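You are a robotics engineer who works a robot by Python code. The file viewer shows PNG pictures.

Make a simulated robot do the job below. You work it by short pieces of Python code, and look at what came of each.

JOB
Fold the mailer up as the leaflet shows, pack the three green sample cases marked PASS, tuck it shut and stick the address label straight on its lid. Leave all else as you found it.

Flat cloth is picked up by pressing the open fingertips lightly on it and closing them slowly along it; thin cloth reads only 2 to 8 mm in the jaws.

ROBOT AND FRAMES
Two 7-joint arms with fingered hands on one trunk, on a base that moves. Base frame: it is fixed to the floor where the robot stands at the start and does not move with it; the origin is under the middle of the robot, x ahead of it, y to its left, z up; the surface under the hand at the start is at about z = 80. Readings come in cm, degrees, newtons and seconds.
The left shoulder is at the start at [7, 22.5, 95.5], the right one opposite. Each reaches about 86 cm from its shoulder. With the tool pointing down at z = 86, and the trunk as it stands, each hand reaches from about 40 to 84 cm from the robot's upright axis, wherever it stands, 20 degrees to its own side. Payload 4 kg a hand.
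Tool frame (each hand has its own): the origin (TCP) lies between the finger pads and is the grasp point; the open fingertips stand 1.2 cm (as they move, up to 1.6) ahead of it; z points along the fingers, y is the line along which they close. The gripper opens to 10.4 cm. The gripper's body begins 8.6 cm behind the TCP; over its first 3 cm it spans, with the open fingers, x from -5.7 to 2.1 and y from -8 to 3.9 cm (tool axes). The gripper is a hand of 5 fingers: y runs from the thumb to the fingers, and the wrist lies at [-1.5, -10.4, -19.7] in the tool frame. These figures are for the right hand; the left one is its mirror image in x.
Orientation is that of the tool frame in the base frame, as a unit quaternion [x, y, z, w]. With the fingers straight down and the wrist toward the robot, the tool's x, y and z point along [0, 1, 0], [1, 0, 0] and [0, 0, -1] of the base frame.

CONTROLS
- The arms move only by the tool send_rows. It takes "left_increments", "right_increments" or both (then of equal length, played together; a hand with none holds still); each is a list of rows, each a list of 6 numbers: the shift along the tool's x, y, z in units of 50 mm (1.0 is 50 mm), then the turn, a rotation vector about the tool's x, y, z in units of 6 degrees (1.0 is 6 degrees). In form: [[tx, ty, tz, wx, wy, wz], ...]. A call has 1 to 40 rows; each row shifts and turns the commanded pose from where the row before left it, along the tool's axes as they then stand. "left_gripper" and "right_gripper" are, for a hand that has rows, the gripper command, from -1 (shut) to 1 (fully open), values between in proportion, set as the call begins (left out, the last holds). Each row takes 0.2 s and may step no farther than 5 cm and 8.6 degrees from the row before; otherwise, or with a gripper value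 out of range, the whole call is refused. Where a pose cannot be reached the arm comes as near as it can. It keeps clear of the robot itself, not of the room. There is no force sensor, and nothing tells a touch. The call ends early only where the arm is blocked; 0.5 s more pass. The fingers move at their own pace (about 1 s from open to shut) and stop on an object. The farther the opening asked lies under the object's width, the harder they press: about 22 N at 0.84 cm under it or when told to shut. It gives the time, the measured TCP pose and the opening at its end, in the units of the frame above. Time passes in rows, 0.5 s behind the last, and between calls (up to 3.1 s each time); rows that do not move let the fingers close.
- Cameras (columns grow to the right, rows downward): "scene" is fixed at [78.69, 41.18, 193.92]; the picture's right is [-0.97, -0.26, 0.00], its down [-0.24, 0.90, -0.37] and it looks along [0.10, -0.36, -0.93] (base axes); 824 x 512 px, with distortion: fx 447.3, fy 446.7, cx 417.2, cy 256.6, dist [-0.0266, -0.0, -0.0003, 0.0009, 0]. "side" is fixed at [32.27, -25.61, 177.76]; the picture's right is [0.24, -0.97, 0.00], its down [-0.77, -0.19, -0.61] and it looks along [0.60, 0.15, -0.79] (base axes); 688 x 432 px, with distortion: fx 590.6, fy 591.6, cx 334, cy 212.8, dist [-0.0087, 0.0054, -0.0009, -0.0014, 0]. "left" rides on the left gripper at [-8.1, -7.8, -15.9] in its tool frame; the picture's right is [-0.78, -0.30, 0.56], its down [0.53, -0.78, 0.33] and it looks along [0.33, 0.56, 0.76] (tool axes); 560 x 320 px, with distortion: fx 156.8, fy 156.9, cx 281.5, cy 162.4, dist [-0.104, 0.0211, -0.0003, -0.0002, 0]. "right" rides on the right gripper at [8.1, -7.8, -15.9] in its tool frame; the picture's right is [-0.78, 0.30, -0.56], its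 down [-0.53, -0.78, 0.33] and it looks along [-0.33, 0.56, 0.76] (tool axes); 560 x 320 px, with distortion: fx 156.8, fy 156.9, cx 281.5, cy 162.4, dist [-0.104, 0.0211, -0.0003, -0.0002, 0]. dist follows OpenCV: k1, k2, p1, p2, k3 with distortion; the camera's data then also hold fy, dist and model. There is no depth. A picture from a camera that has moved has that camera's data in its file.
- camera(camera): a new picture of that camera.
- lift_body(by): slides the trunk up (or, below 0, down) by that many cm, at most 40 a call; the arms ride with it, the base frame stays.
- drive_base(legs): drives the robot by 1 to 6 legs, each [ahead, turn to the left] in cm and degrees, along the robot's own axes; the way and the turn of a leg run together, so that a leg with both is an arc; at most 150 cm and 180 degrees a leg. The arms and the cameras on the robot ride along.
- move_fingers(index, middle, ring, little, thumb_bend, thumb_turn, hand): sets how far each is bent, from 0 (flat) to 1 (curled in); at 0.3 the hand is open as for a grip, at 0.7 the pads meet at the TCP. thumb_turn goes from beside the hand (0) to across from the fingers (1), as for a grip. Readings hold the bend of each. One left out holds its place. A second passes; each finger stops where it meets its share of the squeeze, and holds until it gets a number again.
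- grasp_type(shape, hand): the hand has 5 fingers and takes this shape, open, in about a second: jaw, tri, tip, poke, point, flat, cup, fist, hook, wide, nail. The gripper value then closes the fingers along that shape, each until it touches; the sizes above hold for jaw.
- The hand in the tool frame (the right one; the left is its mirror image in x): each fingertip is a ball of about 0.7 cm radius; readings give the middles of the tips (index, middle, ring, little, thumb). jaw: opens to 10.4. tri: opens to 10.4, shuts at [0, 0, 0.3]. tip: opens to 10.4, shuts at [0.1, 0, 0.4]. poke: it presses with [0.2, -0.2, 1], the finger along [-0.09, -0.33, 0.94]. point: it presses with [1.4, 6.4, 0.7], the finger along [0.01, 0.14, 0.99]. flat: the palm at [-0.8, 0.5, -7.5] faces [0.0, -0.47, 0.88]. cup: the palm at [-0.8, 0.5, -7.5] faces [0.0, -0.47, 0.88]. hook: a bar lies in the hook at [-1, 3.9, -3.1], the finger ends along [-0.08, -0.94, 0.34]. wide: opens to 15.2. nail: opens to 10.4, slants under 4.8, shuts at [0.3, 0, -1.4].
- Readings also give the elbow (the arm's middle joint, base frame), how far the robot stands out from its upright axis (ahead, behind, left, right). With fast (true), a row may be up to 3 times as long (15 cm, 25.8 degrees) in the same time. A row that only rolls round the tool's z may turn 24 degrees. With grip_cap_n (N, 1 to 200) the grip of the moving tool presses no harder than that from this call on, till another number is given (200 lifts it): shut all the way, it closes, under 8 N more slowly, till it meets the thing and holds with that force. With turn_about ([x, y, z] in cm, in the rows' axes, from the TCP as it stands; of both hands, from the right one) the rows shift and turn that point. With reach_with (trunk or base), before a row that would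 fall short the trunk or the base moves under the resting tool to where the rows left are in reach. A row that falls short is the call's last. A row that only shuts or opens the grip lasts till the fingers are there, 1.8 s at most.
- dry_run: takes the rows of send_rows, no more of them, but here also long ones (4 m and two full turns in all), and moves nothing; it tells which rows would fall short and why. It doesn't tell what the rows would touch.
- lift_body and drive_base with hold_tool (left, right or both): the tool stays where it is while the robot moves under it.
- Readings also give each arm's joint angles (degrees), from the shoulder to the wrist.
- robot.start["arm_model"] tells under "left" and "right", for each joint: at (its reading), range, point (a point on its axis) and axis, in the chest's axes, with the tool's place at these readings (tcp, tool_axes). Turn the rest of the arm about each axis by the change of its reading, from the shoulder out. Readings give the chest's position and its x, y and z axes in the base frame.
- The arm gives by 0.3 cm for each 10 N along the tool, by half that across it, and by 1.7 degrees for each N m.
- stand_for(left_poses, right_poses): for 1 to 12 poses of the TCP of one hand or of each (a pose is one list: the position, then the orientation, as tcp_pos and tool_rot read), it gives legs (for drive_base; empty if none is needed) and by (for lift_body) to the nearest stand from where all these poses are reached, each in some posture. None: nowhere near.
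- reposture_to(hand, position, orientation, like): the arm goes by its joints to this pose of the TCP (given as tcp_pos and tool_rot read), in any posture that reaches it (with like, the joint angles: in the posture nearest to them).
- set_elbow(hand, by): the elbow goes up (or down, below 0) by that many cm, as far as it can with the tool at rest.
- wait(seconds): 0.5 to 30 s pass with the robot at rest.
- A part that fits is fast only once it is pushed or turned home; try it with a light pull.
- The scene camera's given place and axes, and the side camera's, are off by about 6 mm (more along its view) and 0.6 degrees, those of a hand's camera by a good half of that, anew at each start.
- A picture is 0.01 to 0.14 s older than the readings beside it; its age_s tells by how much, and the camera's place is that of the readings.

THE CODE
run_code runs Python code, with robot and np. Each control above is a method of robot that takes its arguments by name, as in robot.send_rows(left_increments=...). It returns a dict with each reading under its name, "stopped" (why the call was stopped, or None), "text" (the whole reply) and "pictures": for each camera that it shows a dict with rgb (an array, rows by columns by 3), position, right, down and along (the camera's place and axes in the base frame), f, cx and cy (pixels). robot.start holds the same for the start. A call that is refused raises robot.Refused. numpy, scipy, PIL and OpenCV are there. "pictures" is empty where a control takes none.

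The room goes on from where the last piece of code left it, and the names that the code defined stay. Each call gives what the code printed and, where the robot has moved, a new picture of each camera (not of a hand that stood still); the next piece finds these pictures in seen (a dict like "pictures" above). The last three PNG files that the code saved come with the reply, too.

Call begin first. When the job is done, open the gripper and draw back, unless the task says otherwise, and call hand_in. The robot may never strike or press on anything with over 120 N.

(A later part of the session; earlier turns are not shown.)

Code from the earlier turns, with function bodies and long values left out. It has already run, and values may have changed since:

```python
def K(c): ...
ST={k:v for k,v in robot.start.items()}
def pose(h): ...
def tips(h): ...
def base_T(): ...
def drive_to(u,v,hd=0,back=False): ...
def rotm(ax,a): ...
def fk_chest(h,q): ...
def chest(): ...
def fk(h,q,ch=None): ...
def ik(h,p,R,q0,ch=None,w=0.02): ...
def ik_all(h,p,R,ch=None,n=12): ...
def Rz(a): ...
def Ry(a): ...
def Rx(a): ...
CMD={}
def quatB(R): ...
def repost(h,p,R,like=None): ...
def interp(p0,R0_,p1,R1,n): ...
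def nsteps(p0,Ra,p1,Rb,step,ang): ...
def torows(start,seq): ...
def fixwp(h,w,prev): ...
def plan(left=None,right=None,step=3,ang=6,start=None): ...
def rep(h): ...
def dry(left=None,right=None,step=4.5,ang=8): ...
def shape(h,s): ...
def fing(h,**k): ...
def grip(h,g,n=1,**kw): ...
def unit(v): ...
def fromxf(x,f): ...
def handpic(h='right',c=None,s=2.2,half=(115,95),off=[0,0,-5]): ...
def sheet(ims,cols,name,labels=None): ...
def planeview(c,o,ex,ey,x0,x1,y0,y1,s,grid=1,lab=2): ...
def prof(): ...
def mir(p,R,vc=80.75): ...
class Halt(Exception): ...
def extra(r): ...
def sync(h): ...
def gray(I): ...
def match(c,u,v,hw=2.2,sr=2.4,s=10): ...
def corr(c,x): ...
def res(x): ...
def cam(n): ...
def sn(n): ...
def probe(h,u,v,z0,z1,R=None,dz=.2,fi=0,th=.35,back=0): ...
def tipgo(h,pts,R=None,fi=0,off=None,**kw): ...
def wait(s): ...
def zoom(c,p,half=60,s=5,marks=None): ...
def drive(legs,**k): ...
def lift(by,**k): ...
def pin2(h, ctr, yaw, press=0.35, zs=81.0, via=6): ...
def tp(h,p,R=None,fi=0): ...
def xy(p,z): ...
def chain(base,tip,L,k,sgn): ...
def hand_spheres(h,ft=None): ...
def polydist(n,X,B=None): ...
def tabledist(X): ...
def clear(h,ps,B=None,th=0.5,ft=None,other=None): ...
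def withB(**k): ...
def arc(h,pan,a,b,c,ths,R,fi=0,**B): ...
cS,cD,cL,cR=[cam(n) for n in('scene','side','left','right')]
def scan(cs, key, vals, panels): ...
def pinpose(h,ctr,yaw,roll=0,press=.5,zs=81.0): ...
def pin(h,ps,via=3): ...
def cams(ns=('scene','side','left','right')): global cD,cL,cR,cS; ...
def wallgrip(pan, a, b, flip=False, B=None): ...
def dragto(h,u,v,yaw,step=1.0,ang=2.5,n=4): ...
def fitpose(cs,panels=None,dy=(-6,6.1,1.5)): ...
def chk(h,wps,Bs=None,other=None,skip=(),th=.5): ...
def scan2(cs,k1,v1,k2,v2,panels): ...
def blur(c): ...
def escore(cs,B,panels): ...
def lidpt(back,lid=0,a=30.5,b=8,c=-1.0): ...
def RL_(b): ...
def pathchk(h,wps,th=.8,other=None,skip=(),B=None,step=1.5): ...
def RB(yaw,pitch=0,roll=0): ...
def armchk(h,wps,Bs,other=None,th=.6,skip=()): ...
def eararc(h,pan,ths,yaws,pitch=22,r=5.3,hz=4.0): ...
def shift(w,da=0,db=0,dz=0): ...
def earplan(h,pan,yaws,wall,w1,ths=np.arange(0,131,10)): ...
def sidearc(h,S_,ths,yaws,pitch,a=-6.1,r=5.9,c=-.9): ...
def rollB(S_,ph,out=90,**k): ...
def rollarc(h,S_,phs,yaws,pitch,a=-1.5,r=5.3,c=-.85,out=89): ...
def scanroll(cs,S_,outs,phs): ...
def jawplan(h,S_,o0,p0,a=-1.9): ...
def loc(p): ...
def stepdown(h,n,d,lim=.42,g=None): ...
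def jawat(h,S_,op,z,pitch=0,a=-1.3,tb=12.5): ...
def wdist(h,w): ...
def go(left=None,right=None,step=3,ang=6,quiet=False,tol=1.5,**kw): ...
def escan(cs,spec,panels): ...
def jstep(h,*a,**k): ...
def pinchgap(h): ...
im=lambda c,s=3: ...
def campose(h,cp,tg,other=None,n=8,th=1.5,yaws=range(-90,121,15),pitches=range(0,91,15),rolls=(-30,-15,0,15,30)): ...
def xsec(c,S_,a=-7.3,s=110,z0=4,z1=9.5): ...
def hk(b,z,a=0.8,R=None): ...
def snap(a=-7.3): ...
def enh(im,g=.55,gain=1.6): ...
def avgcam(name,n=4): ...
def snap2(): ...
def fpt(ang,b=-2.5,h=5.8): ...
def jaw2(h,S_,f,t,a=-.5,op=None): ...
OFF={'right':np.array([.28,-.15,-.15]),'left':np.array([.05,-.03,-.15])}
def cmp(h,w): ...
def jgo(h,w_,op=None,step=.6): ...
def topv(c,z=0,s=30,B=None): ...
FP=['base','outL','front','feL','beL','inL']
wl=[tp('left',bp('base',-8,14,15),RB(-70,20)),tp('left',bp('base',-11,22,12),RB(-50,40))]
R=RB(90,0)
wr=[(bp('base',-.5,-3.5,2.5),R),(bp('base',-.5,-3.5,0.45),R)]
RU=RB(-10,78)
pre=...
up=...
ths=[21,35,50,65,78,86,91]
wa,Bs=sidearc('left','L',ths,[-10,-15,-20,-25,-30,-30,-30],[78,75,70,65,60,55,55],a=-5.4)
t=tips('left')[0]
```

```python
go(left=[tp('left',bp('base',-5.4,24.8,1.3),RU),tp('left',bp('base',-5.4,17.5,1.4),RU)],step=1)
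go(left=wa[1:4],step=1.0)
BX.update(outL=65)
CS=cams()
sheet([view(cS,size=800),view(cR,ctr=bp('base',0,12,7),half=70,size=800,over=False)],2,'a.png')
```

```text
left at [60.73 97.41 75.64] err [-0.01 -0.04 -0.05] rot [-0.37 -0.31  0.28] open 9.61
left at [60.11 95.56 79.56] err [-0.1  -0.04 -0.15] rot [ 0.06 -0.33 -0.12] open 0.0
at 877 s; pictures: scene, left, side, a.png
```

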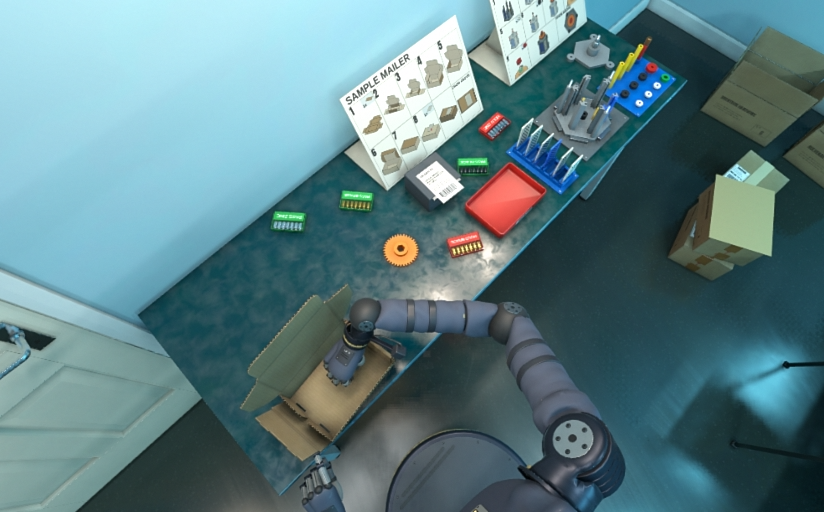

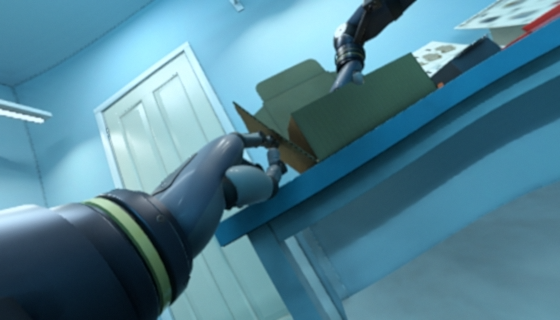

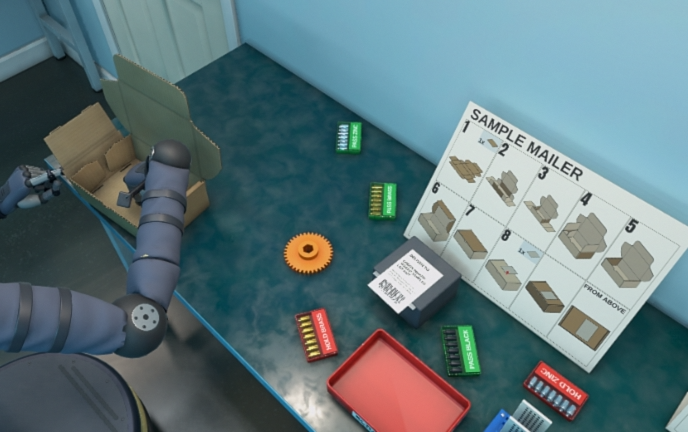

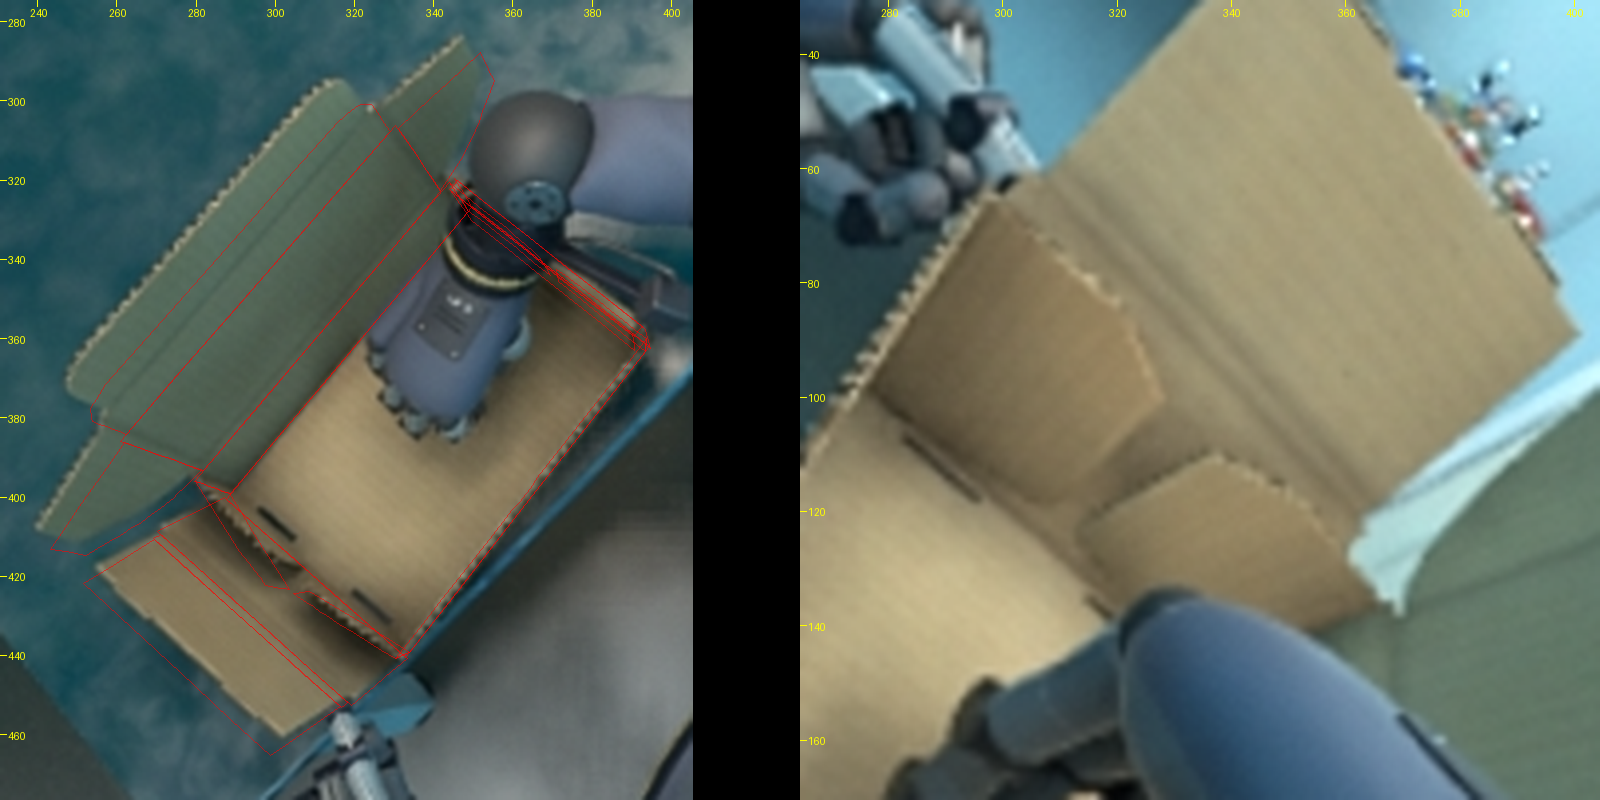

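```python
go(left=wa[4:6],step=.6); print(loc(tips('left')[0]))
go(left=wa[6:],step=.3); print(loc(tips('left')[0]))
c1=cam('right')
go(left=[shift(CMD['left'],-1.5,4.3,0)],step=4.6)
go(left=[shift(CMD['left'],-3,1,1)],step=3)
CS=cams(); BX.update(outL=65,back=84,lid=0,beL=80,feL=82)
edgefit([cS,cD],['u','v','yaw'],['base','front','outR','rimR'],rng=(2,1.5,1.5,1.5,1.5,1.5))
edgefit([cS,cD,cR],['outL'],['outL','inL'])
edgefit([cS,cD],['back'],['tuck','dustL','dustR'],rng=(4,3,2,2,2,2))
sheet([view(cS,size=800),view(cD,size=800),view(c1,ctr=bp('base',0,12,7),half=70,size=800,over=False),view(cR,ctr=bp('base',0,0,5),half=150,size=800)],2,'a.png')
```

```text
left at [59.81 94.29 81.11] err [0.   0.14 0.01] rot [-0.31 -0.37  0.11] open 0.0
[-5.38 13.08  5.95]
left at [59.87 93.77 81.11] err [-0.01  0.13 -0.08] rot [-0.2  -0.33  0.28] open 9.62
[-5.37 12.56  5.94]
left at [58.03 97.77 81.18] err [ 0.19  0.06 -0.01] rot [-0.06 -0.18 -0.02] open 0.0
left at [54.77 98.54 82.31] err [0.03 0.21 0.12] rot [-0.04 -0.07  0.1 ] open 9.59
{'u': 69.48, 'v': 79.25, 'yaw': 8.48} n [152, 80] med 0.45
{'outL': 58.37} n [35, 45, 53] med 1.0
{'back': 84.14} n [31, 10] med 0.41
at 881 s; pictures: scene, left, side, a.png
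```

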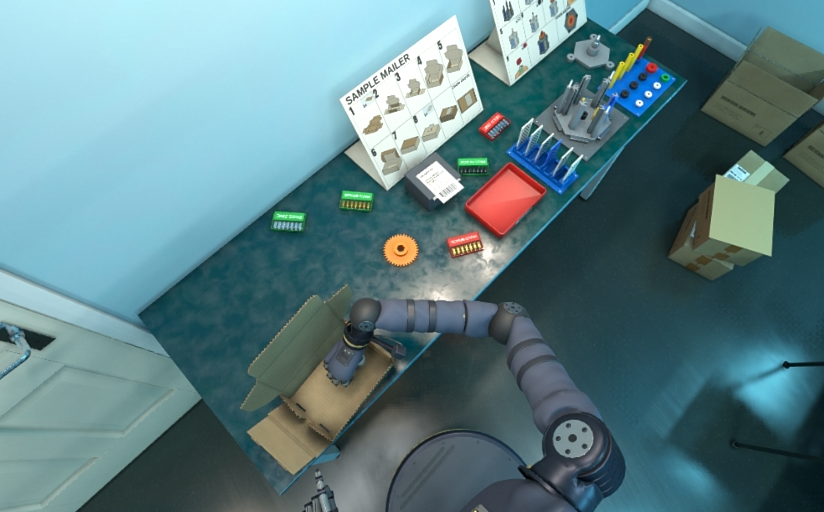

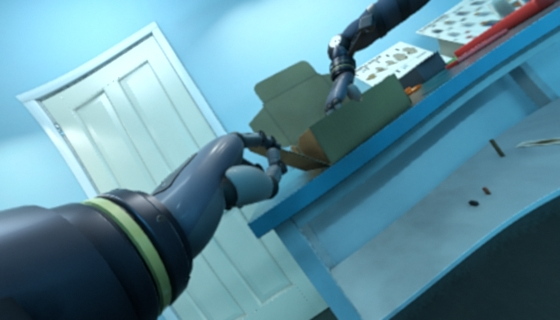

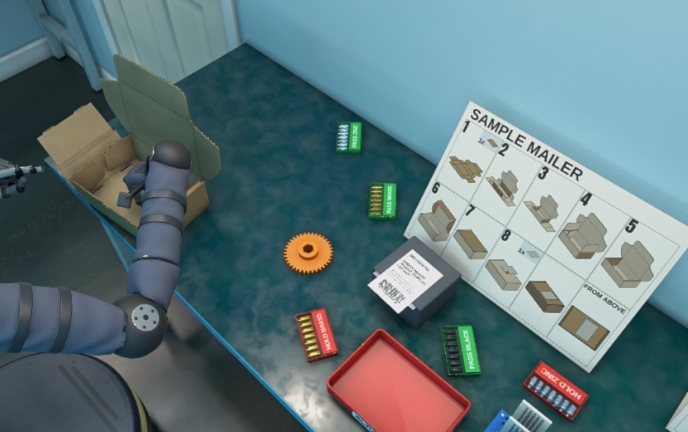

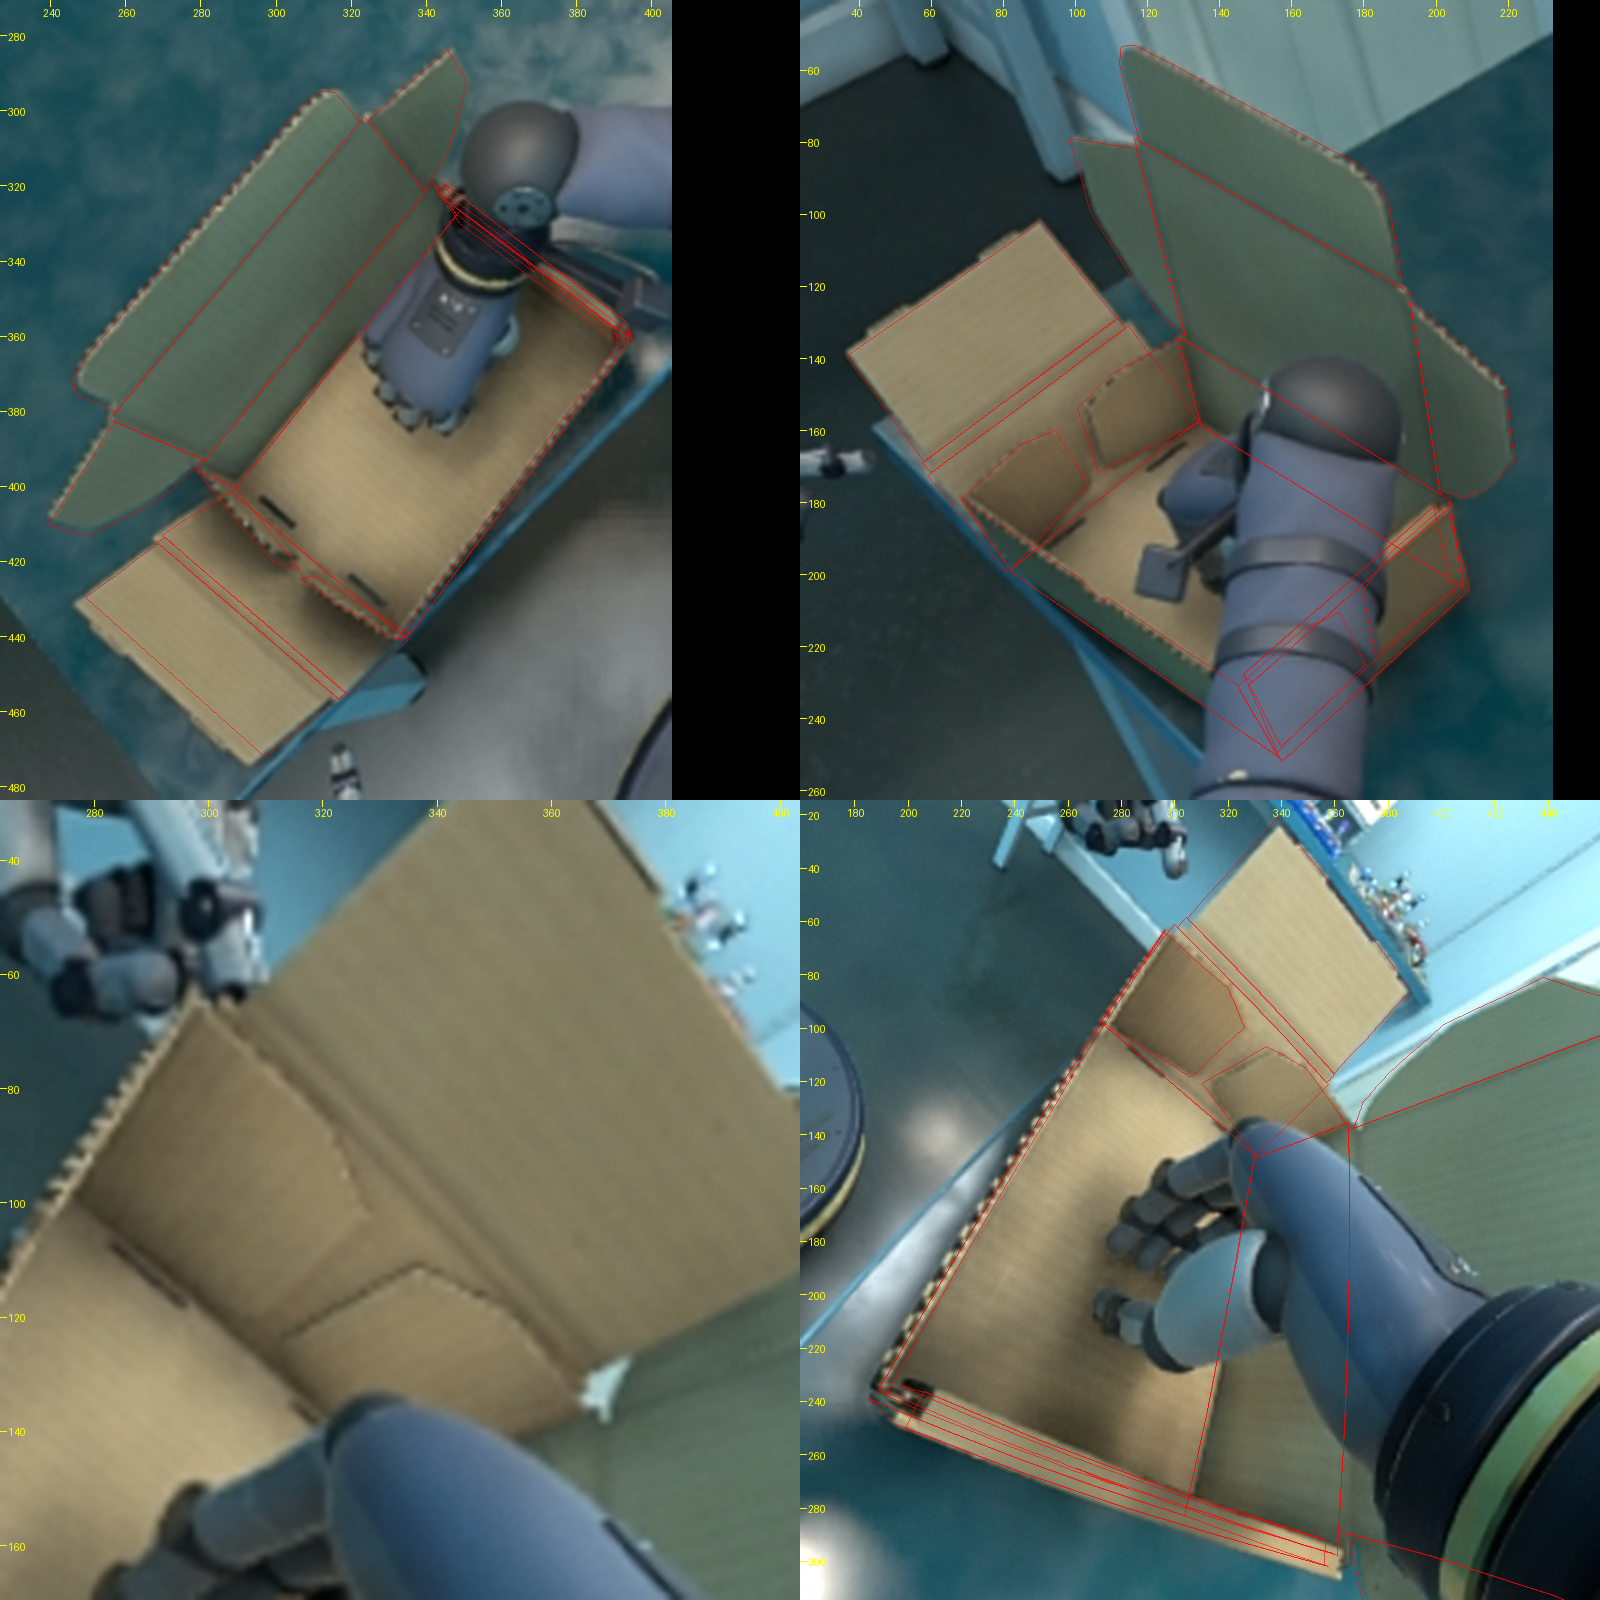

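```python
BX.update(u=69.55,v=79.34,yaw=7.26,outL=55,front=85)
RF=RB(-35,17)
wl=[tp('left',bp('base',-12,14,8),RB(-35,40)),tp('left',fpt(70,b=3),RF),tp('left',fpt(91,b=3),RF)]
print([round(wdist('left',x)) for x in wl])
pathchk('left',wl,th=1.2,other=pose('right'))
RQ=RB(-88,42)
st=lidpt(79.5,0,a=31.3,b=7.8,c=-.9)
w2=[tp('left',bp('base',-10,8,12),RB(-60,20)),tp('left',bp('base',-4,20,23),RB(-75,35)),tp('left',bp('base',8,20,25.5),RB(-84,42)),tp('left',bp('base',12.5,14,24.5),RB(-84,42)),tp('left',st,RQ)]
print([round(wdist('left',x)) for x in w2])
pathchk('left',wl[:2]+w2,th=2,other=pose('right')); _=dry(left=wl+wl[1:2]+w2)
```

```text
[26, 26, 27]
left 13 {('index3', 'front'): (-0.6, 12), ('index2', 'front'): (-0.2, 12), ('ring2', 'front'): (1.2, 12), ('ring1', 'front'): (1.2, 12)}
[25, 37, 52, 55, 56]
left 50 {('index3', 'front'): (1.2, 12), ('index2', 'front'): (1.8, 11), ('index3', 'tuck'): (1.9, 47), ('index2', 'tuck'): (1.9, 48)}
every row is in reach
left fingertips at the last pose, as now bent (base frame): [[114.5, 36.2, 103.7], [119.9, 43.7, 103.3], [121.6, 43.7, 103.5], [122.8, 43.5, 103.8], [115.6, 40.2, 103.6]]
at 881 s; pictures: scene, side
```

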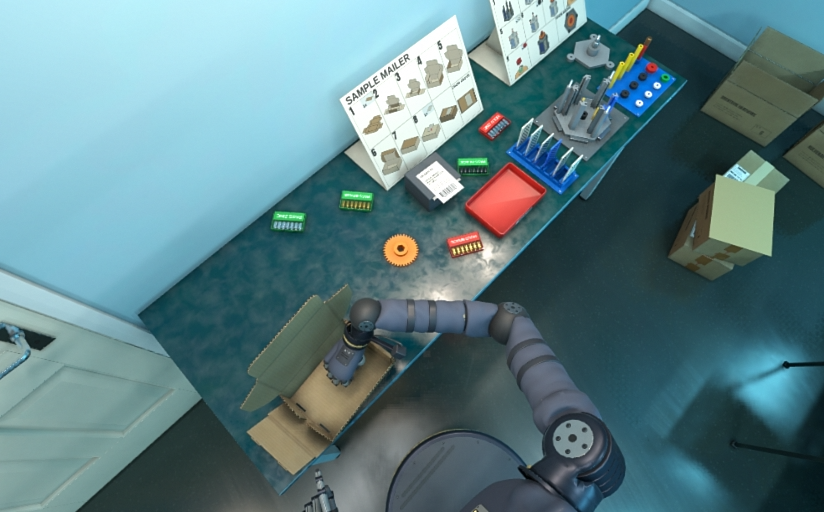

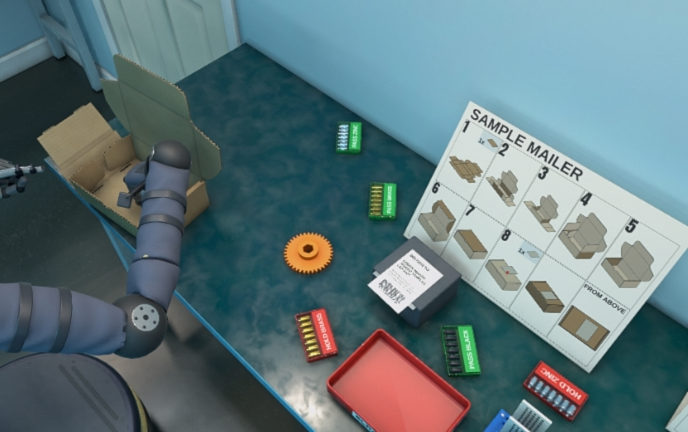

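```python
go(left=wl[:2]); go(left=[tp('left',fpt(89.5,b=3),RF)],step=.3); print(loc(tips('left')[0]))
go(left=wl[1:2],step=1.5)
go(left=w2)
go(left=[tp('left',bp('base',7.9,7.8,23.9),RQ)],step=.5)
CS=cams(); BX.update(back=88,lid=3,front=87.5)
pv1=planeview(cL,bp('base',0,11.25,0),-ptf('base')[0][:,0],np.array([0,0,1.]),-10,10,-1,10,42)
go(left=[tp('left',bp('base',11.5,7.8,23.7),RQ)],step=.6)
CS=cams()
pv2=planeview(cL,bp('base',0,11.25,0),-ptf('base')[0][:,0],np.array([0,0,1.]),-10,10,-1,10,42)
BX.update(lid=0)
edgefit([cS,cD],['back'],['tuck','dustL','dustR'],rng=(4,3,2,2,2,2))
edgefit([cS,cR],['front'],['front'],rng=(2,2,1.5,1.5,1.5,1.5))
sheet([enh(pv1,.8,1.2),enh(pv2,.8,1.2),view(cS,size=800),view(cR,ctr=bp('base',0,0,5),half=150,size=800,over=False)],2,'a.png')
```

```text
left at [54.76 84.81 83.6 ] err [ 0.21 -0.22 -0.01] rot [-0.17 -0.16  0.02] open 9.59
left at [56.19 85.2  84.29] err [-0.1  -0.2  -0.01] rot [ 0.01 -0.17 -0.07] open 9.59
[-8.63  3.1   5.7 ]
left at [54.64 85.06 83.68] err [0.09 0.03 0.07] rot [-0.08 -0.4   0.05] open 9.59
left at [81.72 93.18 99.59] err [-0.04 -0.22  0.14] rot [-0.22 -0.21  0.18] open 9.59
left at [ 77.1   92.85 100.06] err [0.12 0.04 0.04] rot [-0.27 -0.07  0.25] open 9.59
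left at [80.7  93.32 99.87] err [0.07 0.05 0.01] rot [-0.35 -0.29  0.07] open 0.0
{'back': 88.74} n [26, 14] med 0.29
{'front': 87.86} n [34, 38] med 0.48
at 897 s; pictures: scene, left, side, a.png
```

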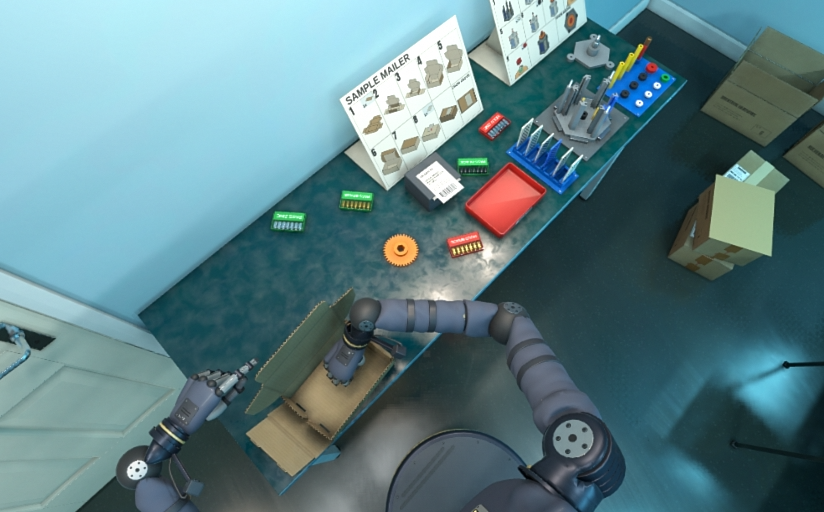

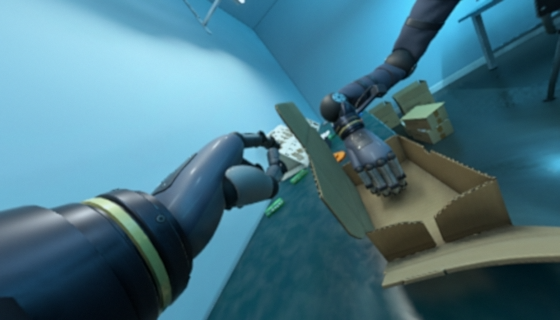

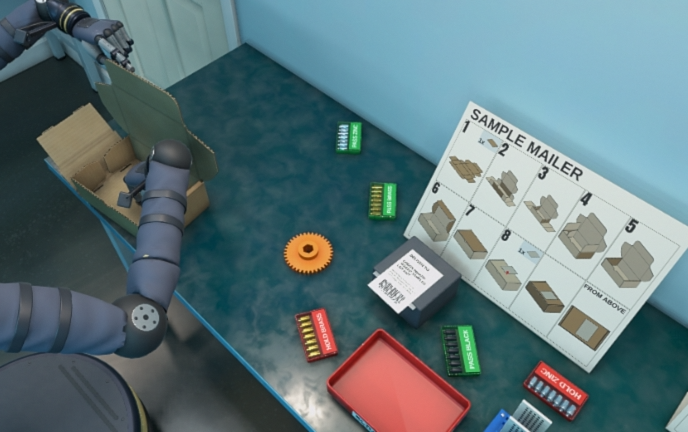

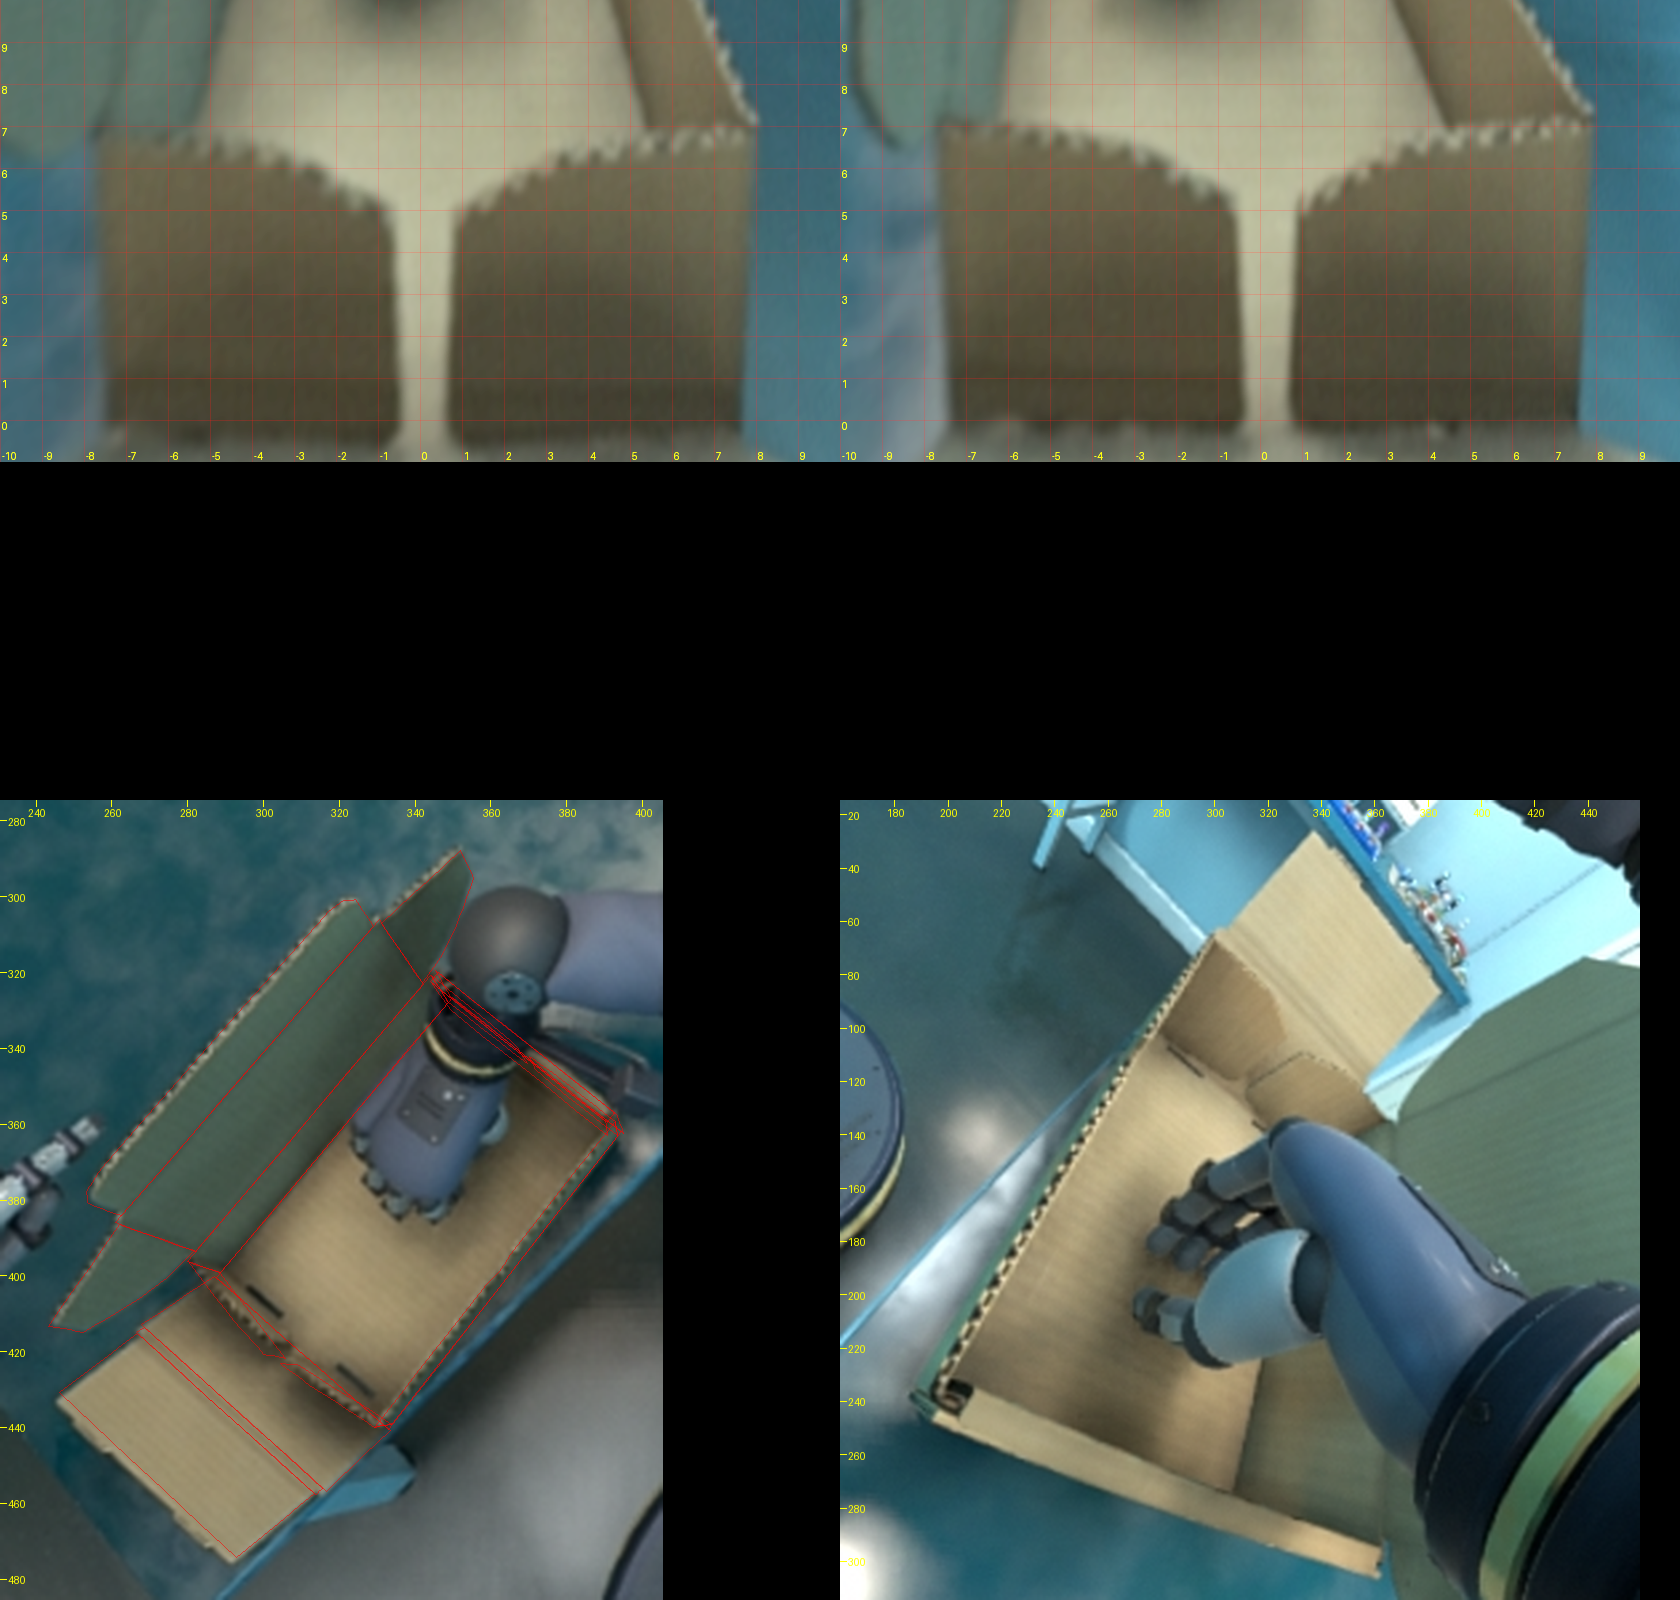

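```python
BX.update(outL=54,back=88,lid=.7,front=87.7,beL=86,feL=85)
wl=[tp('left',bp('base',12,15,24.5),RB(-84,42)),tp('left',bp('base',7,23,24),RB(-84,42)),(bp('base',-.5,28,15),RB(-90,55))]
print([round(wdist('left',x)) for x in wl])
pathchk('left',wl,th=2,other=pose('right'))
go(left=wl)
shape('left','jaw'); grip('left',4.6/5.2-1,4); print(ST['left_fingertips'])
SS=[(50,0,0,4,60),(54,0,0,4,60),(70,6,6,4,57),(86,13,12,4,50),(91,28,26,4,36),(91,50,38,4.0,17),(91,75,39,4.3,7),(91,90,45,4.8,0),(91,90,60,5.1,-3),(91,90,75,5.45,-6),(91,90,83,5.6,-7)]
def rollplan(h,S_,SS,a=-.5,tb=12.7):
    s=1 if S_=='L' else -1; out=[]
    for o,t1,t2,r,pit in SS:
        B=withB(**{'out'+S_:o,'rim'+S_:t1,'in'+S_:t2})
        f=loc(bp('in'+S_,0,s*(19.6+r),-.85,B)); f=(abs(f[1]),f[2])
        L=6.02
        if t1>=90: L=(tb-f[0])/np.cos(np.radians(pit))
        t=(f[0]+L*np.cos(np.radians(pit)),f[1]-L*np.sin(np.radians(pit)))
        w_,op,_=jaw2(h,S_,f,t,a); out.append((w_,op,B)); print(np.round(f,2),np.round(t,2),round(op,2),round(wdist(h,w_)))
    return out
RL=rollplan('left','L',SS)
armchk('left',[x[0] for x in RL[:8]],[x[2] for x in RL[:8]],other=pose('right'),th=1.0)
_=dry(left=[x[0] for x in RL])
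```

```text
[54, 52, 50]
left 19 {}
left at [ 65.54 107.22  95.13] err [ 0.02  0.17 -0.17] rot [-0.25 -0.26 -0.07] open 0.0
[[-0.54, 3.02, 0.39], [1.09, 3.04, 0.45], [2.71, 3.0, -0.04], [4.27, 3.23, -1.12], [-0.06, -3.1, 0.34]]
[19.98  8.61] [22.99  3.39] 4.6 53
[19.36  9.17] [22.37  3.95] 4.6 53
[15.69 11.34] [18.97  6.29] 4.6 50
[11.39 11.96] [15.26  7.35] 4.6 48
[ 8.37 10.85] [13.24  7.31] 4.6 45
[6.96 8.59] [12.71  6.83] 4.6 44
[6.54 6.33] [12.52  5.6 ] 4.6 44
[6.83 4.32] [12.7   4.32] 4.45 45
[7.56 3.14] [12.7   3.41] 3.73 45
[8.63 2.1 ] [12.7   2.53] 2.67 45
[9.34 1.71] [12.7   2.12] 1.96 45
left {('index2', 'inL'): (-0.0, 0), ('middle2', 'inL'): (-0.8, 0), ('ring2', 'inL'): (-0.3, 0), ('ring3', 'inL'): (-0.3, 0), ('little3', 'inL'): (0.3, 0), ('middle3', 'inL'): (-0.8, 0), ('index3', 'inL'): (-0.0, 0), ('index1', 'inL'): (0.9, 0), ('middle1', 'inL'): (0.5, 0), ('thumb3', 'outL'): (0.2, 6), ('thumb3', 'rimL'): (0.5, 5), ('thumb3', 'feL'): (-0.1, 6), ('thumb3', 'beL'): (0.6, 6)}
every row is in reach
left fingertips at the last pose, as now bent (base frame): [[102.0, 41.7, 81.8], [103.6, 41.0, 81.8], [105.0, 40.3, 82.2], [106.4, 39.3, 83.4], [104.9, 47.0, 82.6]]
at 903 s; pictures: scene, left, side
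```

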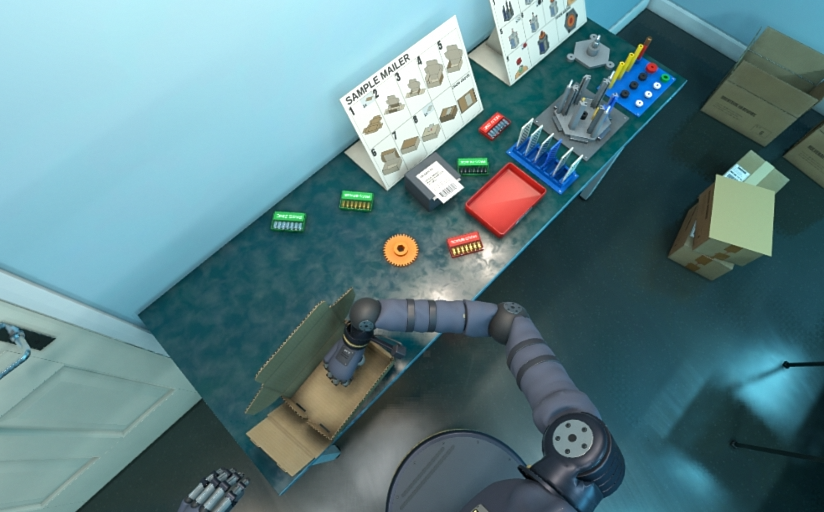

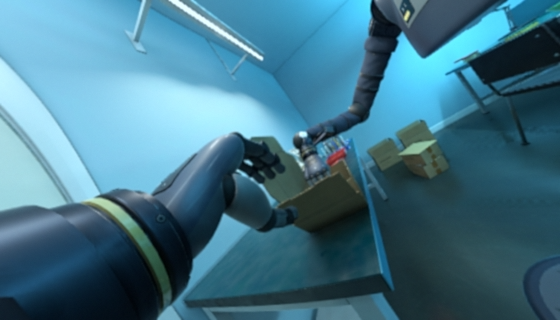

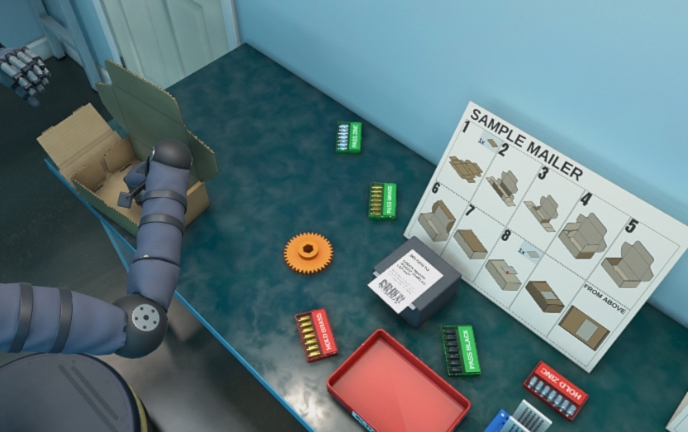

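```python
SS[6]=(91,75,39,4.1,7); RL=rollplan('left','L',SS)
OFF['left']=np.array([0,0,0.])
go(left=[shift(RL[0][0],0,5,2),shift(RL[0][0],0,2.5,0)],quiet=True)
for i in (1,2,3,4): jgo('left',RL[i][0],step=.8)
BX.update(outL=91,rimL=28,inL=26,beL=90,feL=90)
CS=cams()
sheet([view(cS,size=800),view(cR,ctr=bp('base',0,12,7),half=70,size=800,over=False),view(cL,ctr=bp('base',0,12,7),half=80,size=800,over=False),view(cD,size=800,over=False)],2,'a.png')
```

```text
[19.98  8.61] [22.99  3.39] 4.6 53
[19.36  9.17] [22.37  3.95] 4.6 53
[15.69 11.34] [18.97  6.29] 4.6 50
[11.39 11.96] [15.26  7.35] 4.6 48
[ 8.37 10.85] [13.24  7.31] 4.6 45
[6.96 8.59] [12.71  6.83] 4.6 44
[6.72 6.42] [12.7   5.68] 4.6 44
[6.83 4.32] [12.7   4.32] 4.45 45
[7.56 3.14] [12.7   3.41] 3.73 45
[8.63 2.1 ] [12.7   2.53] 2.67 45
[9.34 1.71] [12.7   2.12] 1.96 45
err [ 0.07  0.06 -0.06] rot [-0.1 -0.   0.1] idx [-0.96 19.33  9.07] mid [ 0.67 19.27  9.06] thb [-0.48 22.43  3.79]
err [ 0.14  0.05 -0.17] rot [-0.4 -0.3 -0.3] idx [-0.92 15.66 11.14] mid [ 0.71 15.59 11.13] thb [-0.4  19.    6.01]
err [ 0.05  0.06 -0.15] rot [-0.6 -0.2 -0.3] idx [-1.05 11.56 11.63] mid [ 0.63 11.33 11.77] thb [-0.48 15.32  7.09]
err [0.1  0.   0.12] rot [-0.5 -0.1  0. ] idx [-0.96  8.29 10.91] mid [ 0.69  8.26 10.89] thb [-0.46 13.26  7.32]
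at 911 s; pictures: scene, left, side, a.png
```

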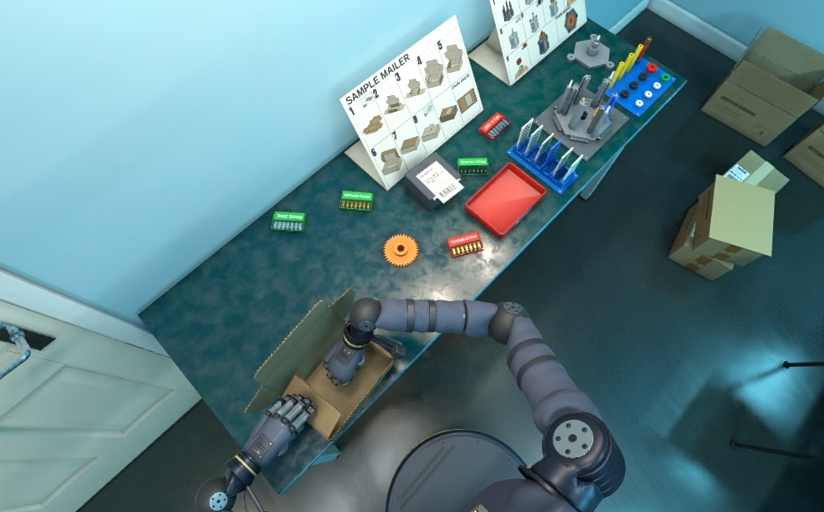

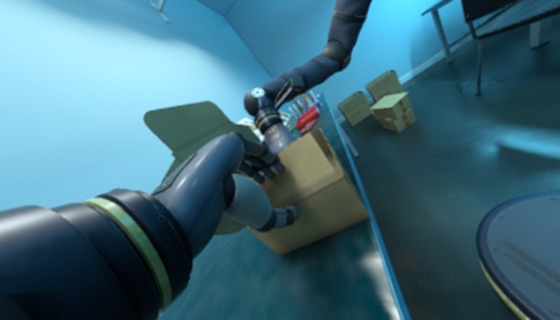

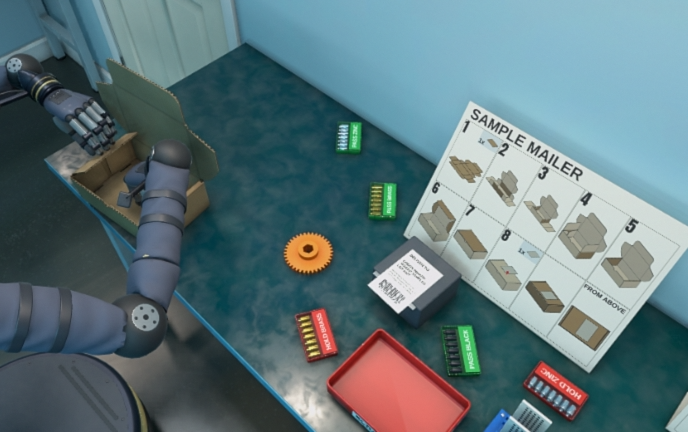

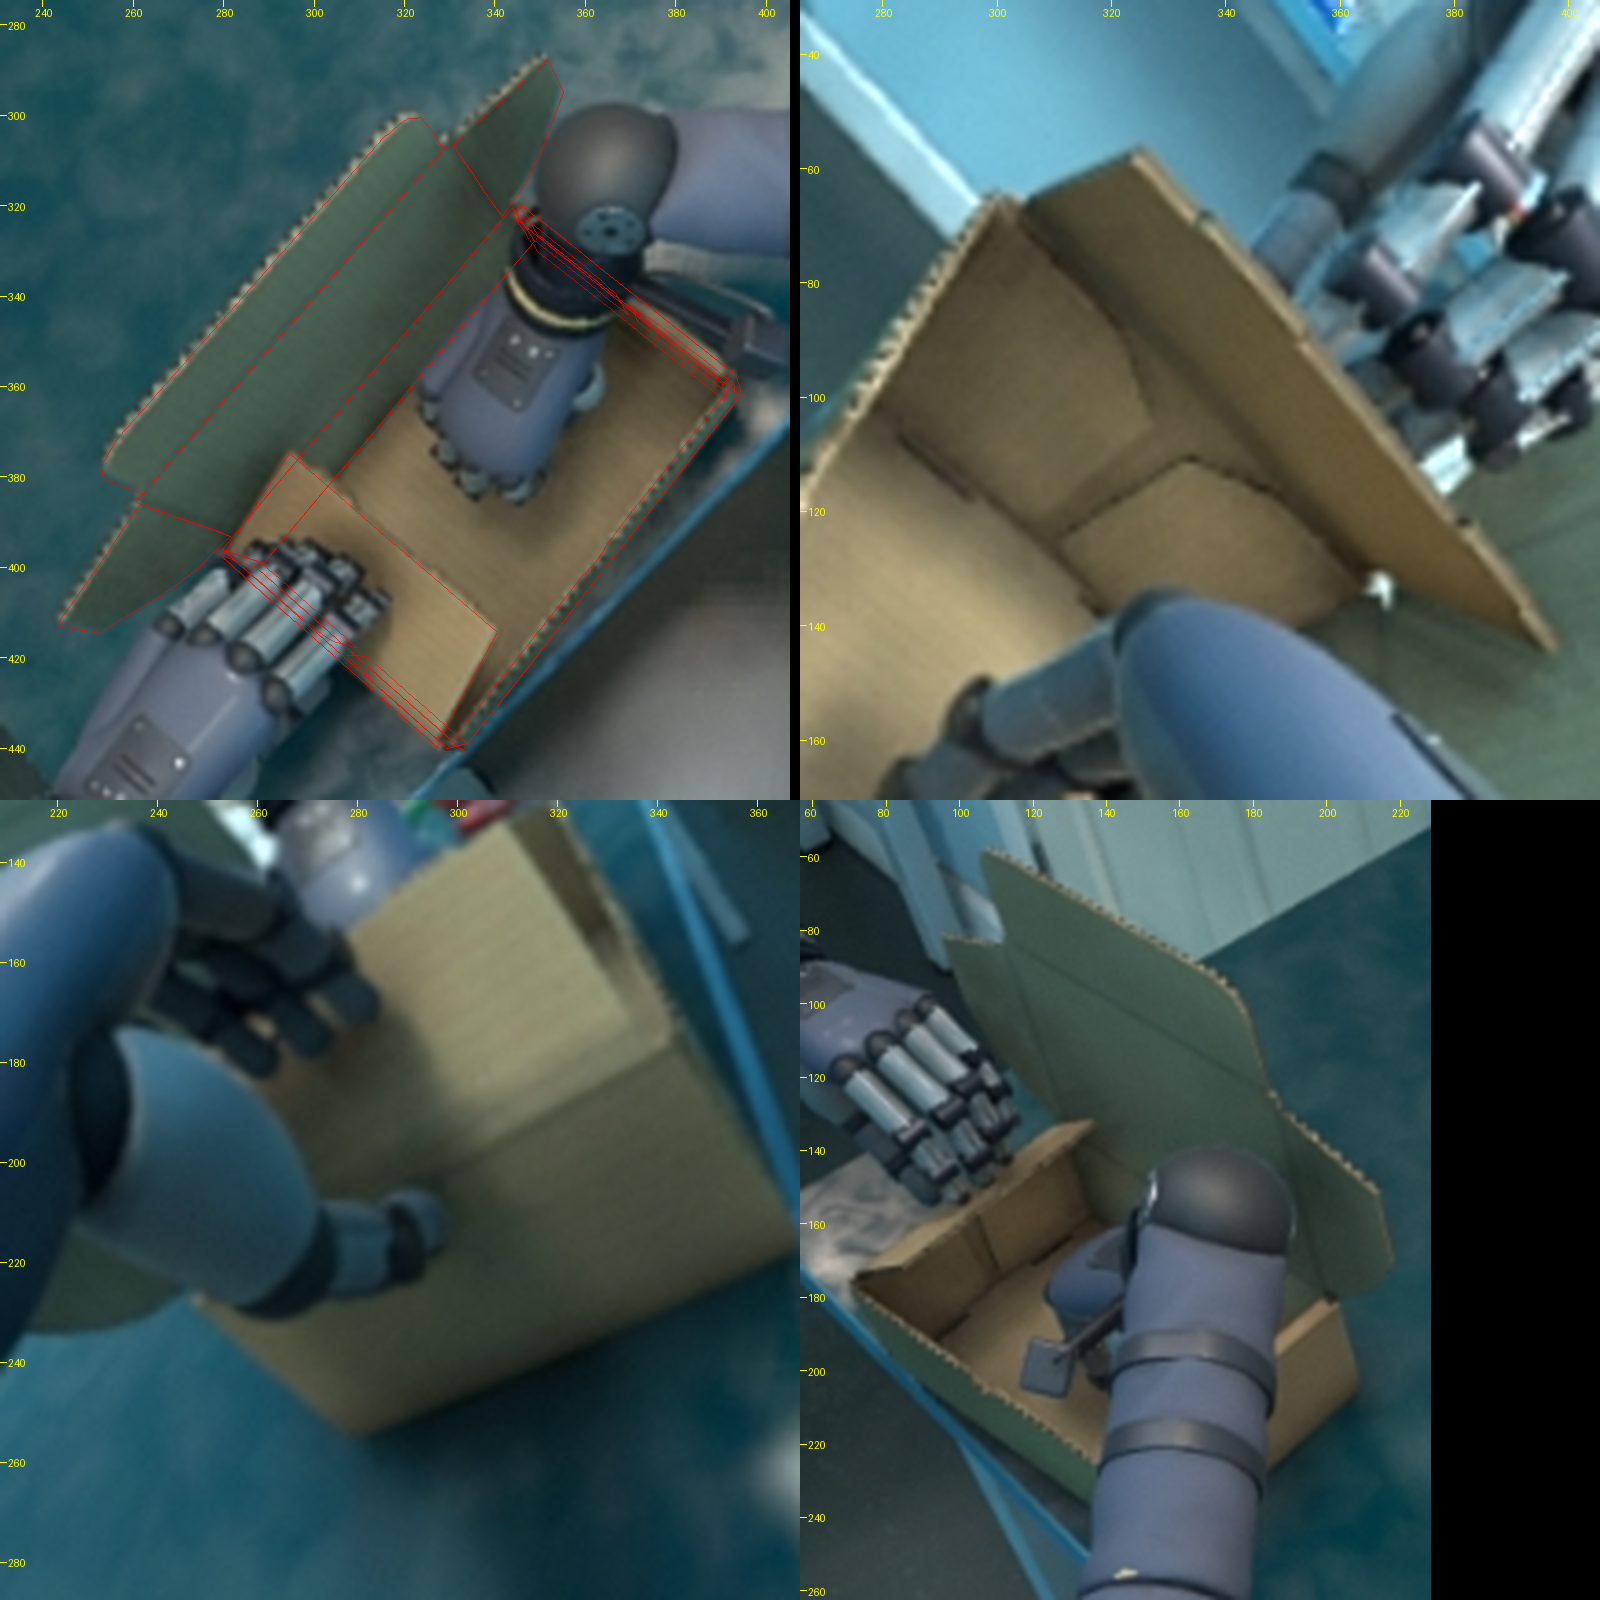

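```python
ims=[]; zq=bp('base',-2,10,3)
for i in (5,6,7): jgo('left',RL[i][0],step=.6)
ims.append(enh(zoom(avgcam('right',2),zq,45,7),.8,1.2))
for i in (8,9,10):
    jgo('left',RL[i][0],op=RL[i][1],step=.4)
    if i>8: ims.append(enh(zoom(avgcam('right',2),zq,45,7),.8,1.2))
sheet(ims,3,'a.png')
```

```text
err [0.08 0.03 0.05] rot [-0.2 -0.3  0.1] idx [-0.97  6.93  8.55] mid [0.68 6.91 8.52] thb [-0.48 12.81  6.81]
err [ 0.13 -0.07  0.13] rot [-0.2 -0.6 -0. ] idx [-0.94  6.6   6.45] mid [0.76 6.57 6.51] thb [-0.43 12.69  5.75]
err [ 0.15 -0.19  0.16] rot [-0.3 -0.1  0. ] idx [-0.96  6.52  4.42] mid [0.75 6.54 4.53] thb [-0.43 12.65  4.42]
err [ 0.04 -0.07  0.21] rot [-0.3 -0.2 -0.1] idx [-1.12  7.61  3.27] mid [0.68 7.4  3.38] thb [-0.41 12.31  3.61]
err [ 0.05 -0.14  0.62] rot [-0.2 -0.5  0.1] idx [-1.08  8.65  2.77] mid [0.64 8.6  2.72] thb [-0.45 12.12  3.17]
Traceback (most recent call last):
  File "code157", line 5, in <module>
    jgo('left',RL[i][0],op=RL[i][1],step=.4)
    ~~~^^^^^^^^^^^^^^^^^^^^^^^^^^^^^^^^^^^^^
  File "code138", line 10, in jgo
    if np.linalg.norm(e)>.5: raise Halt('lag')
                             ^^^^^^^^^^^^^^^^^
Halt: lag
at 917 s; pictures: scene, left, side
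```

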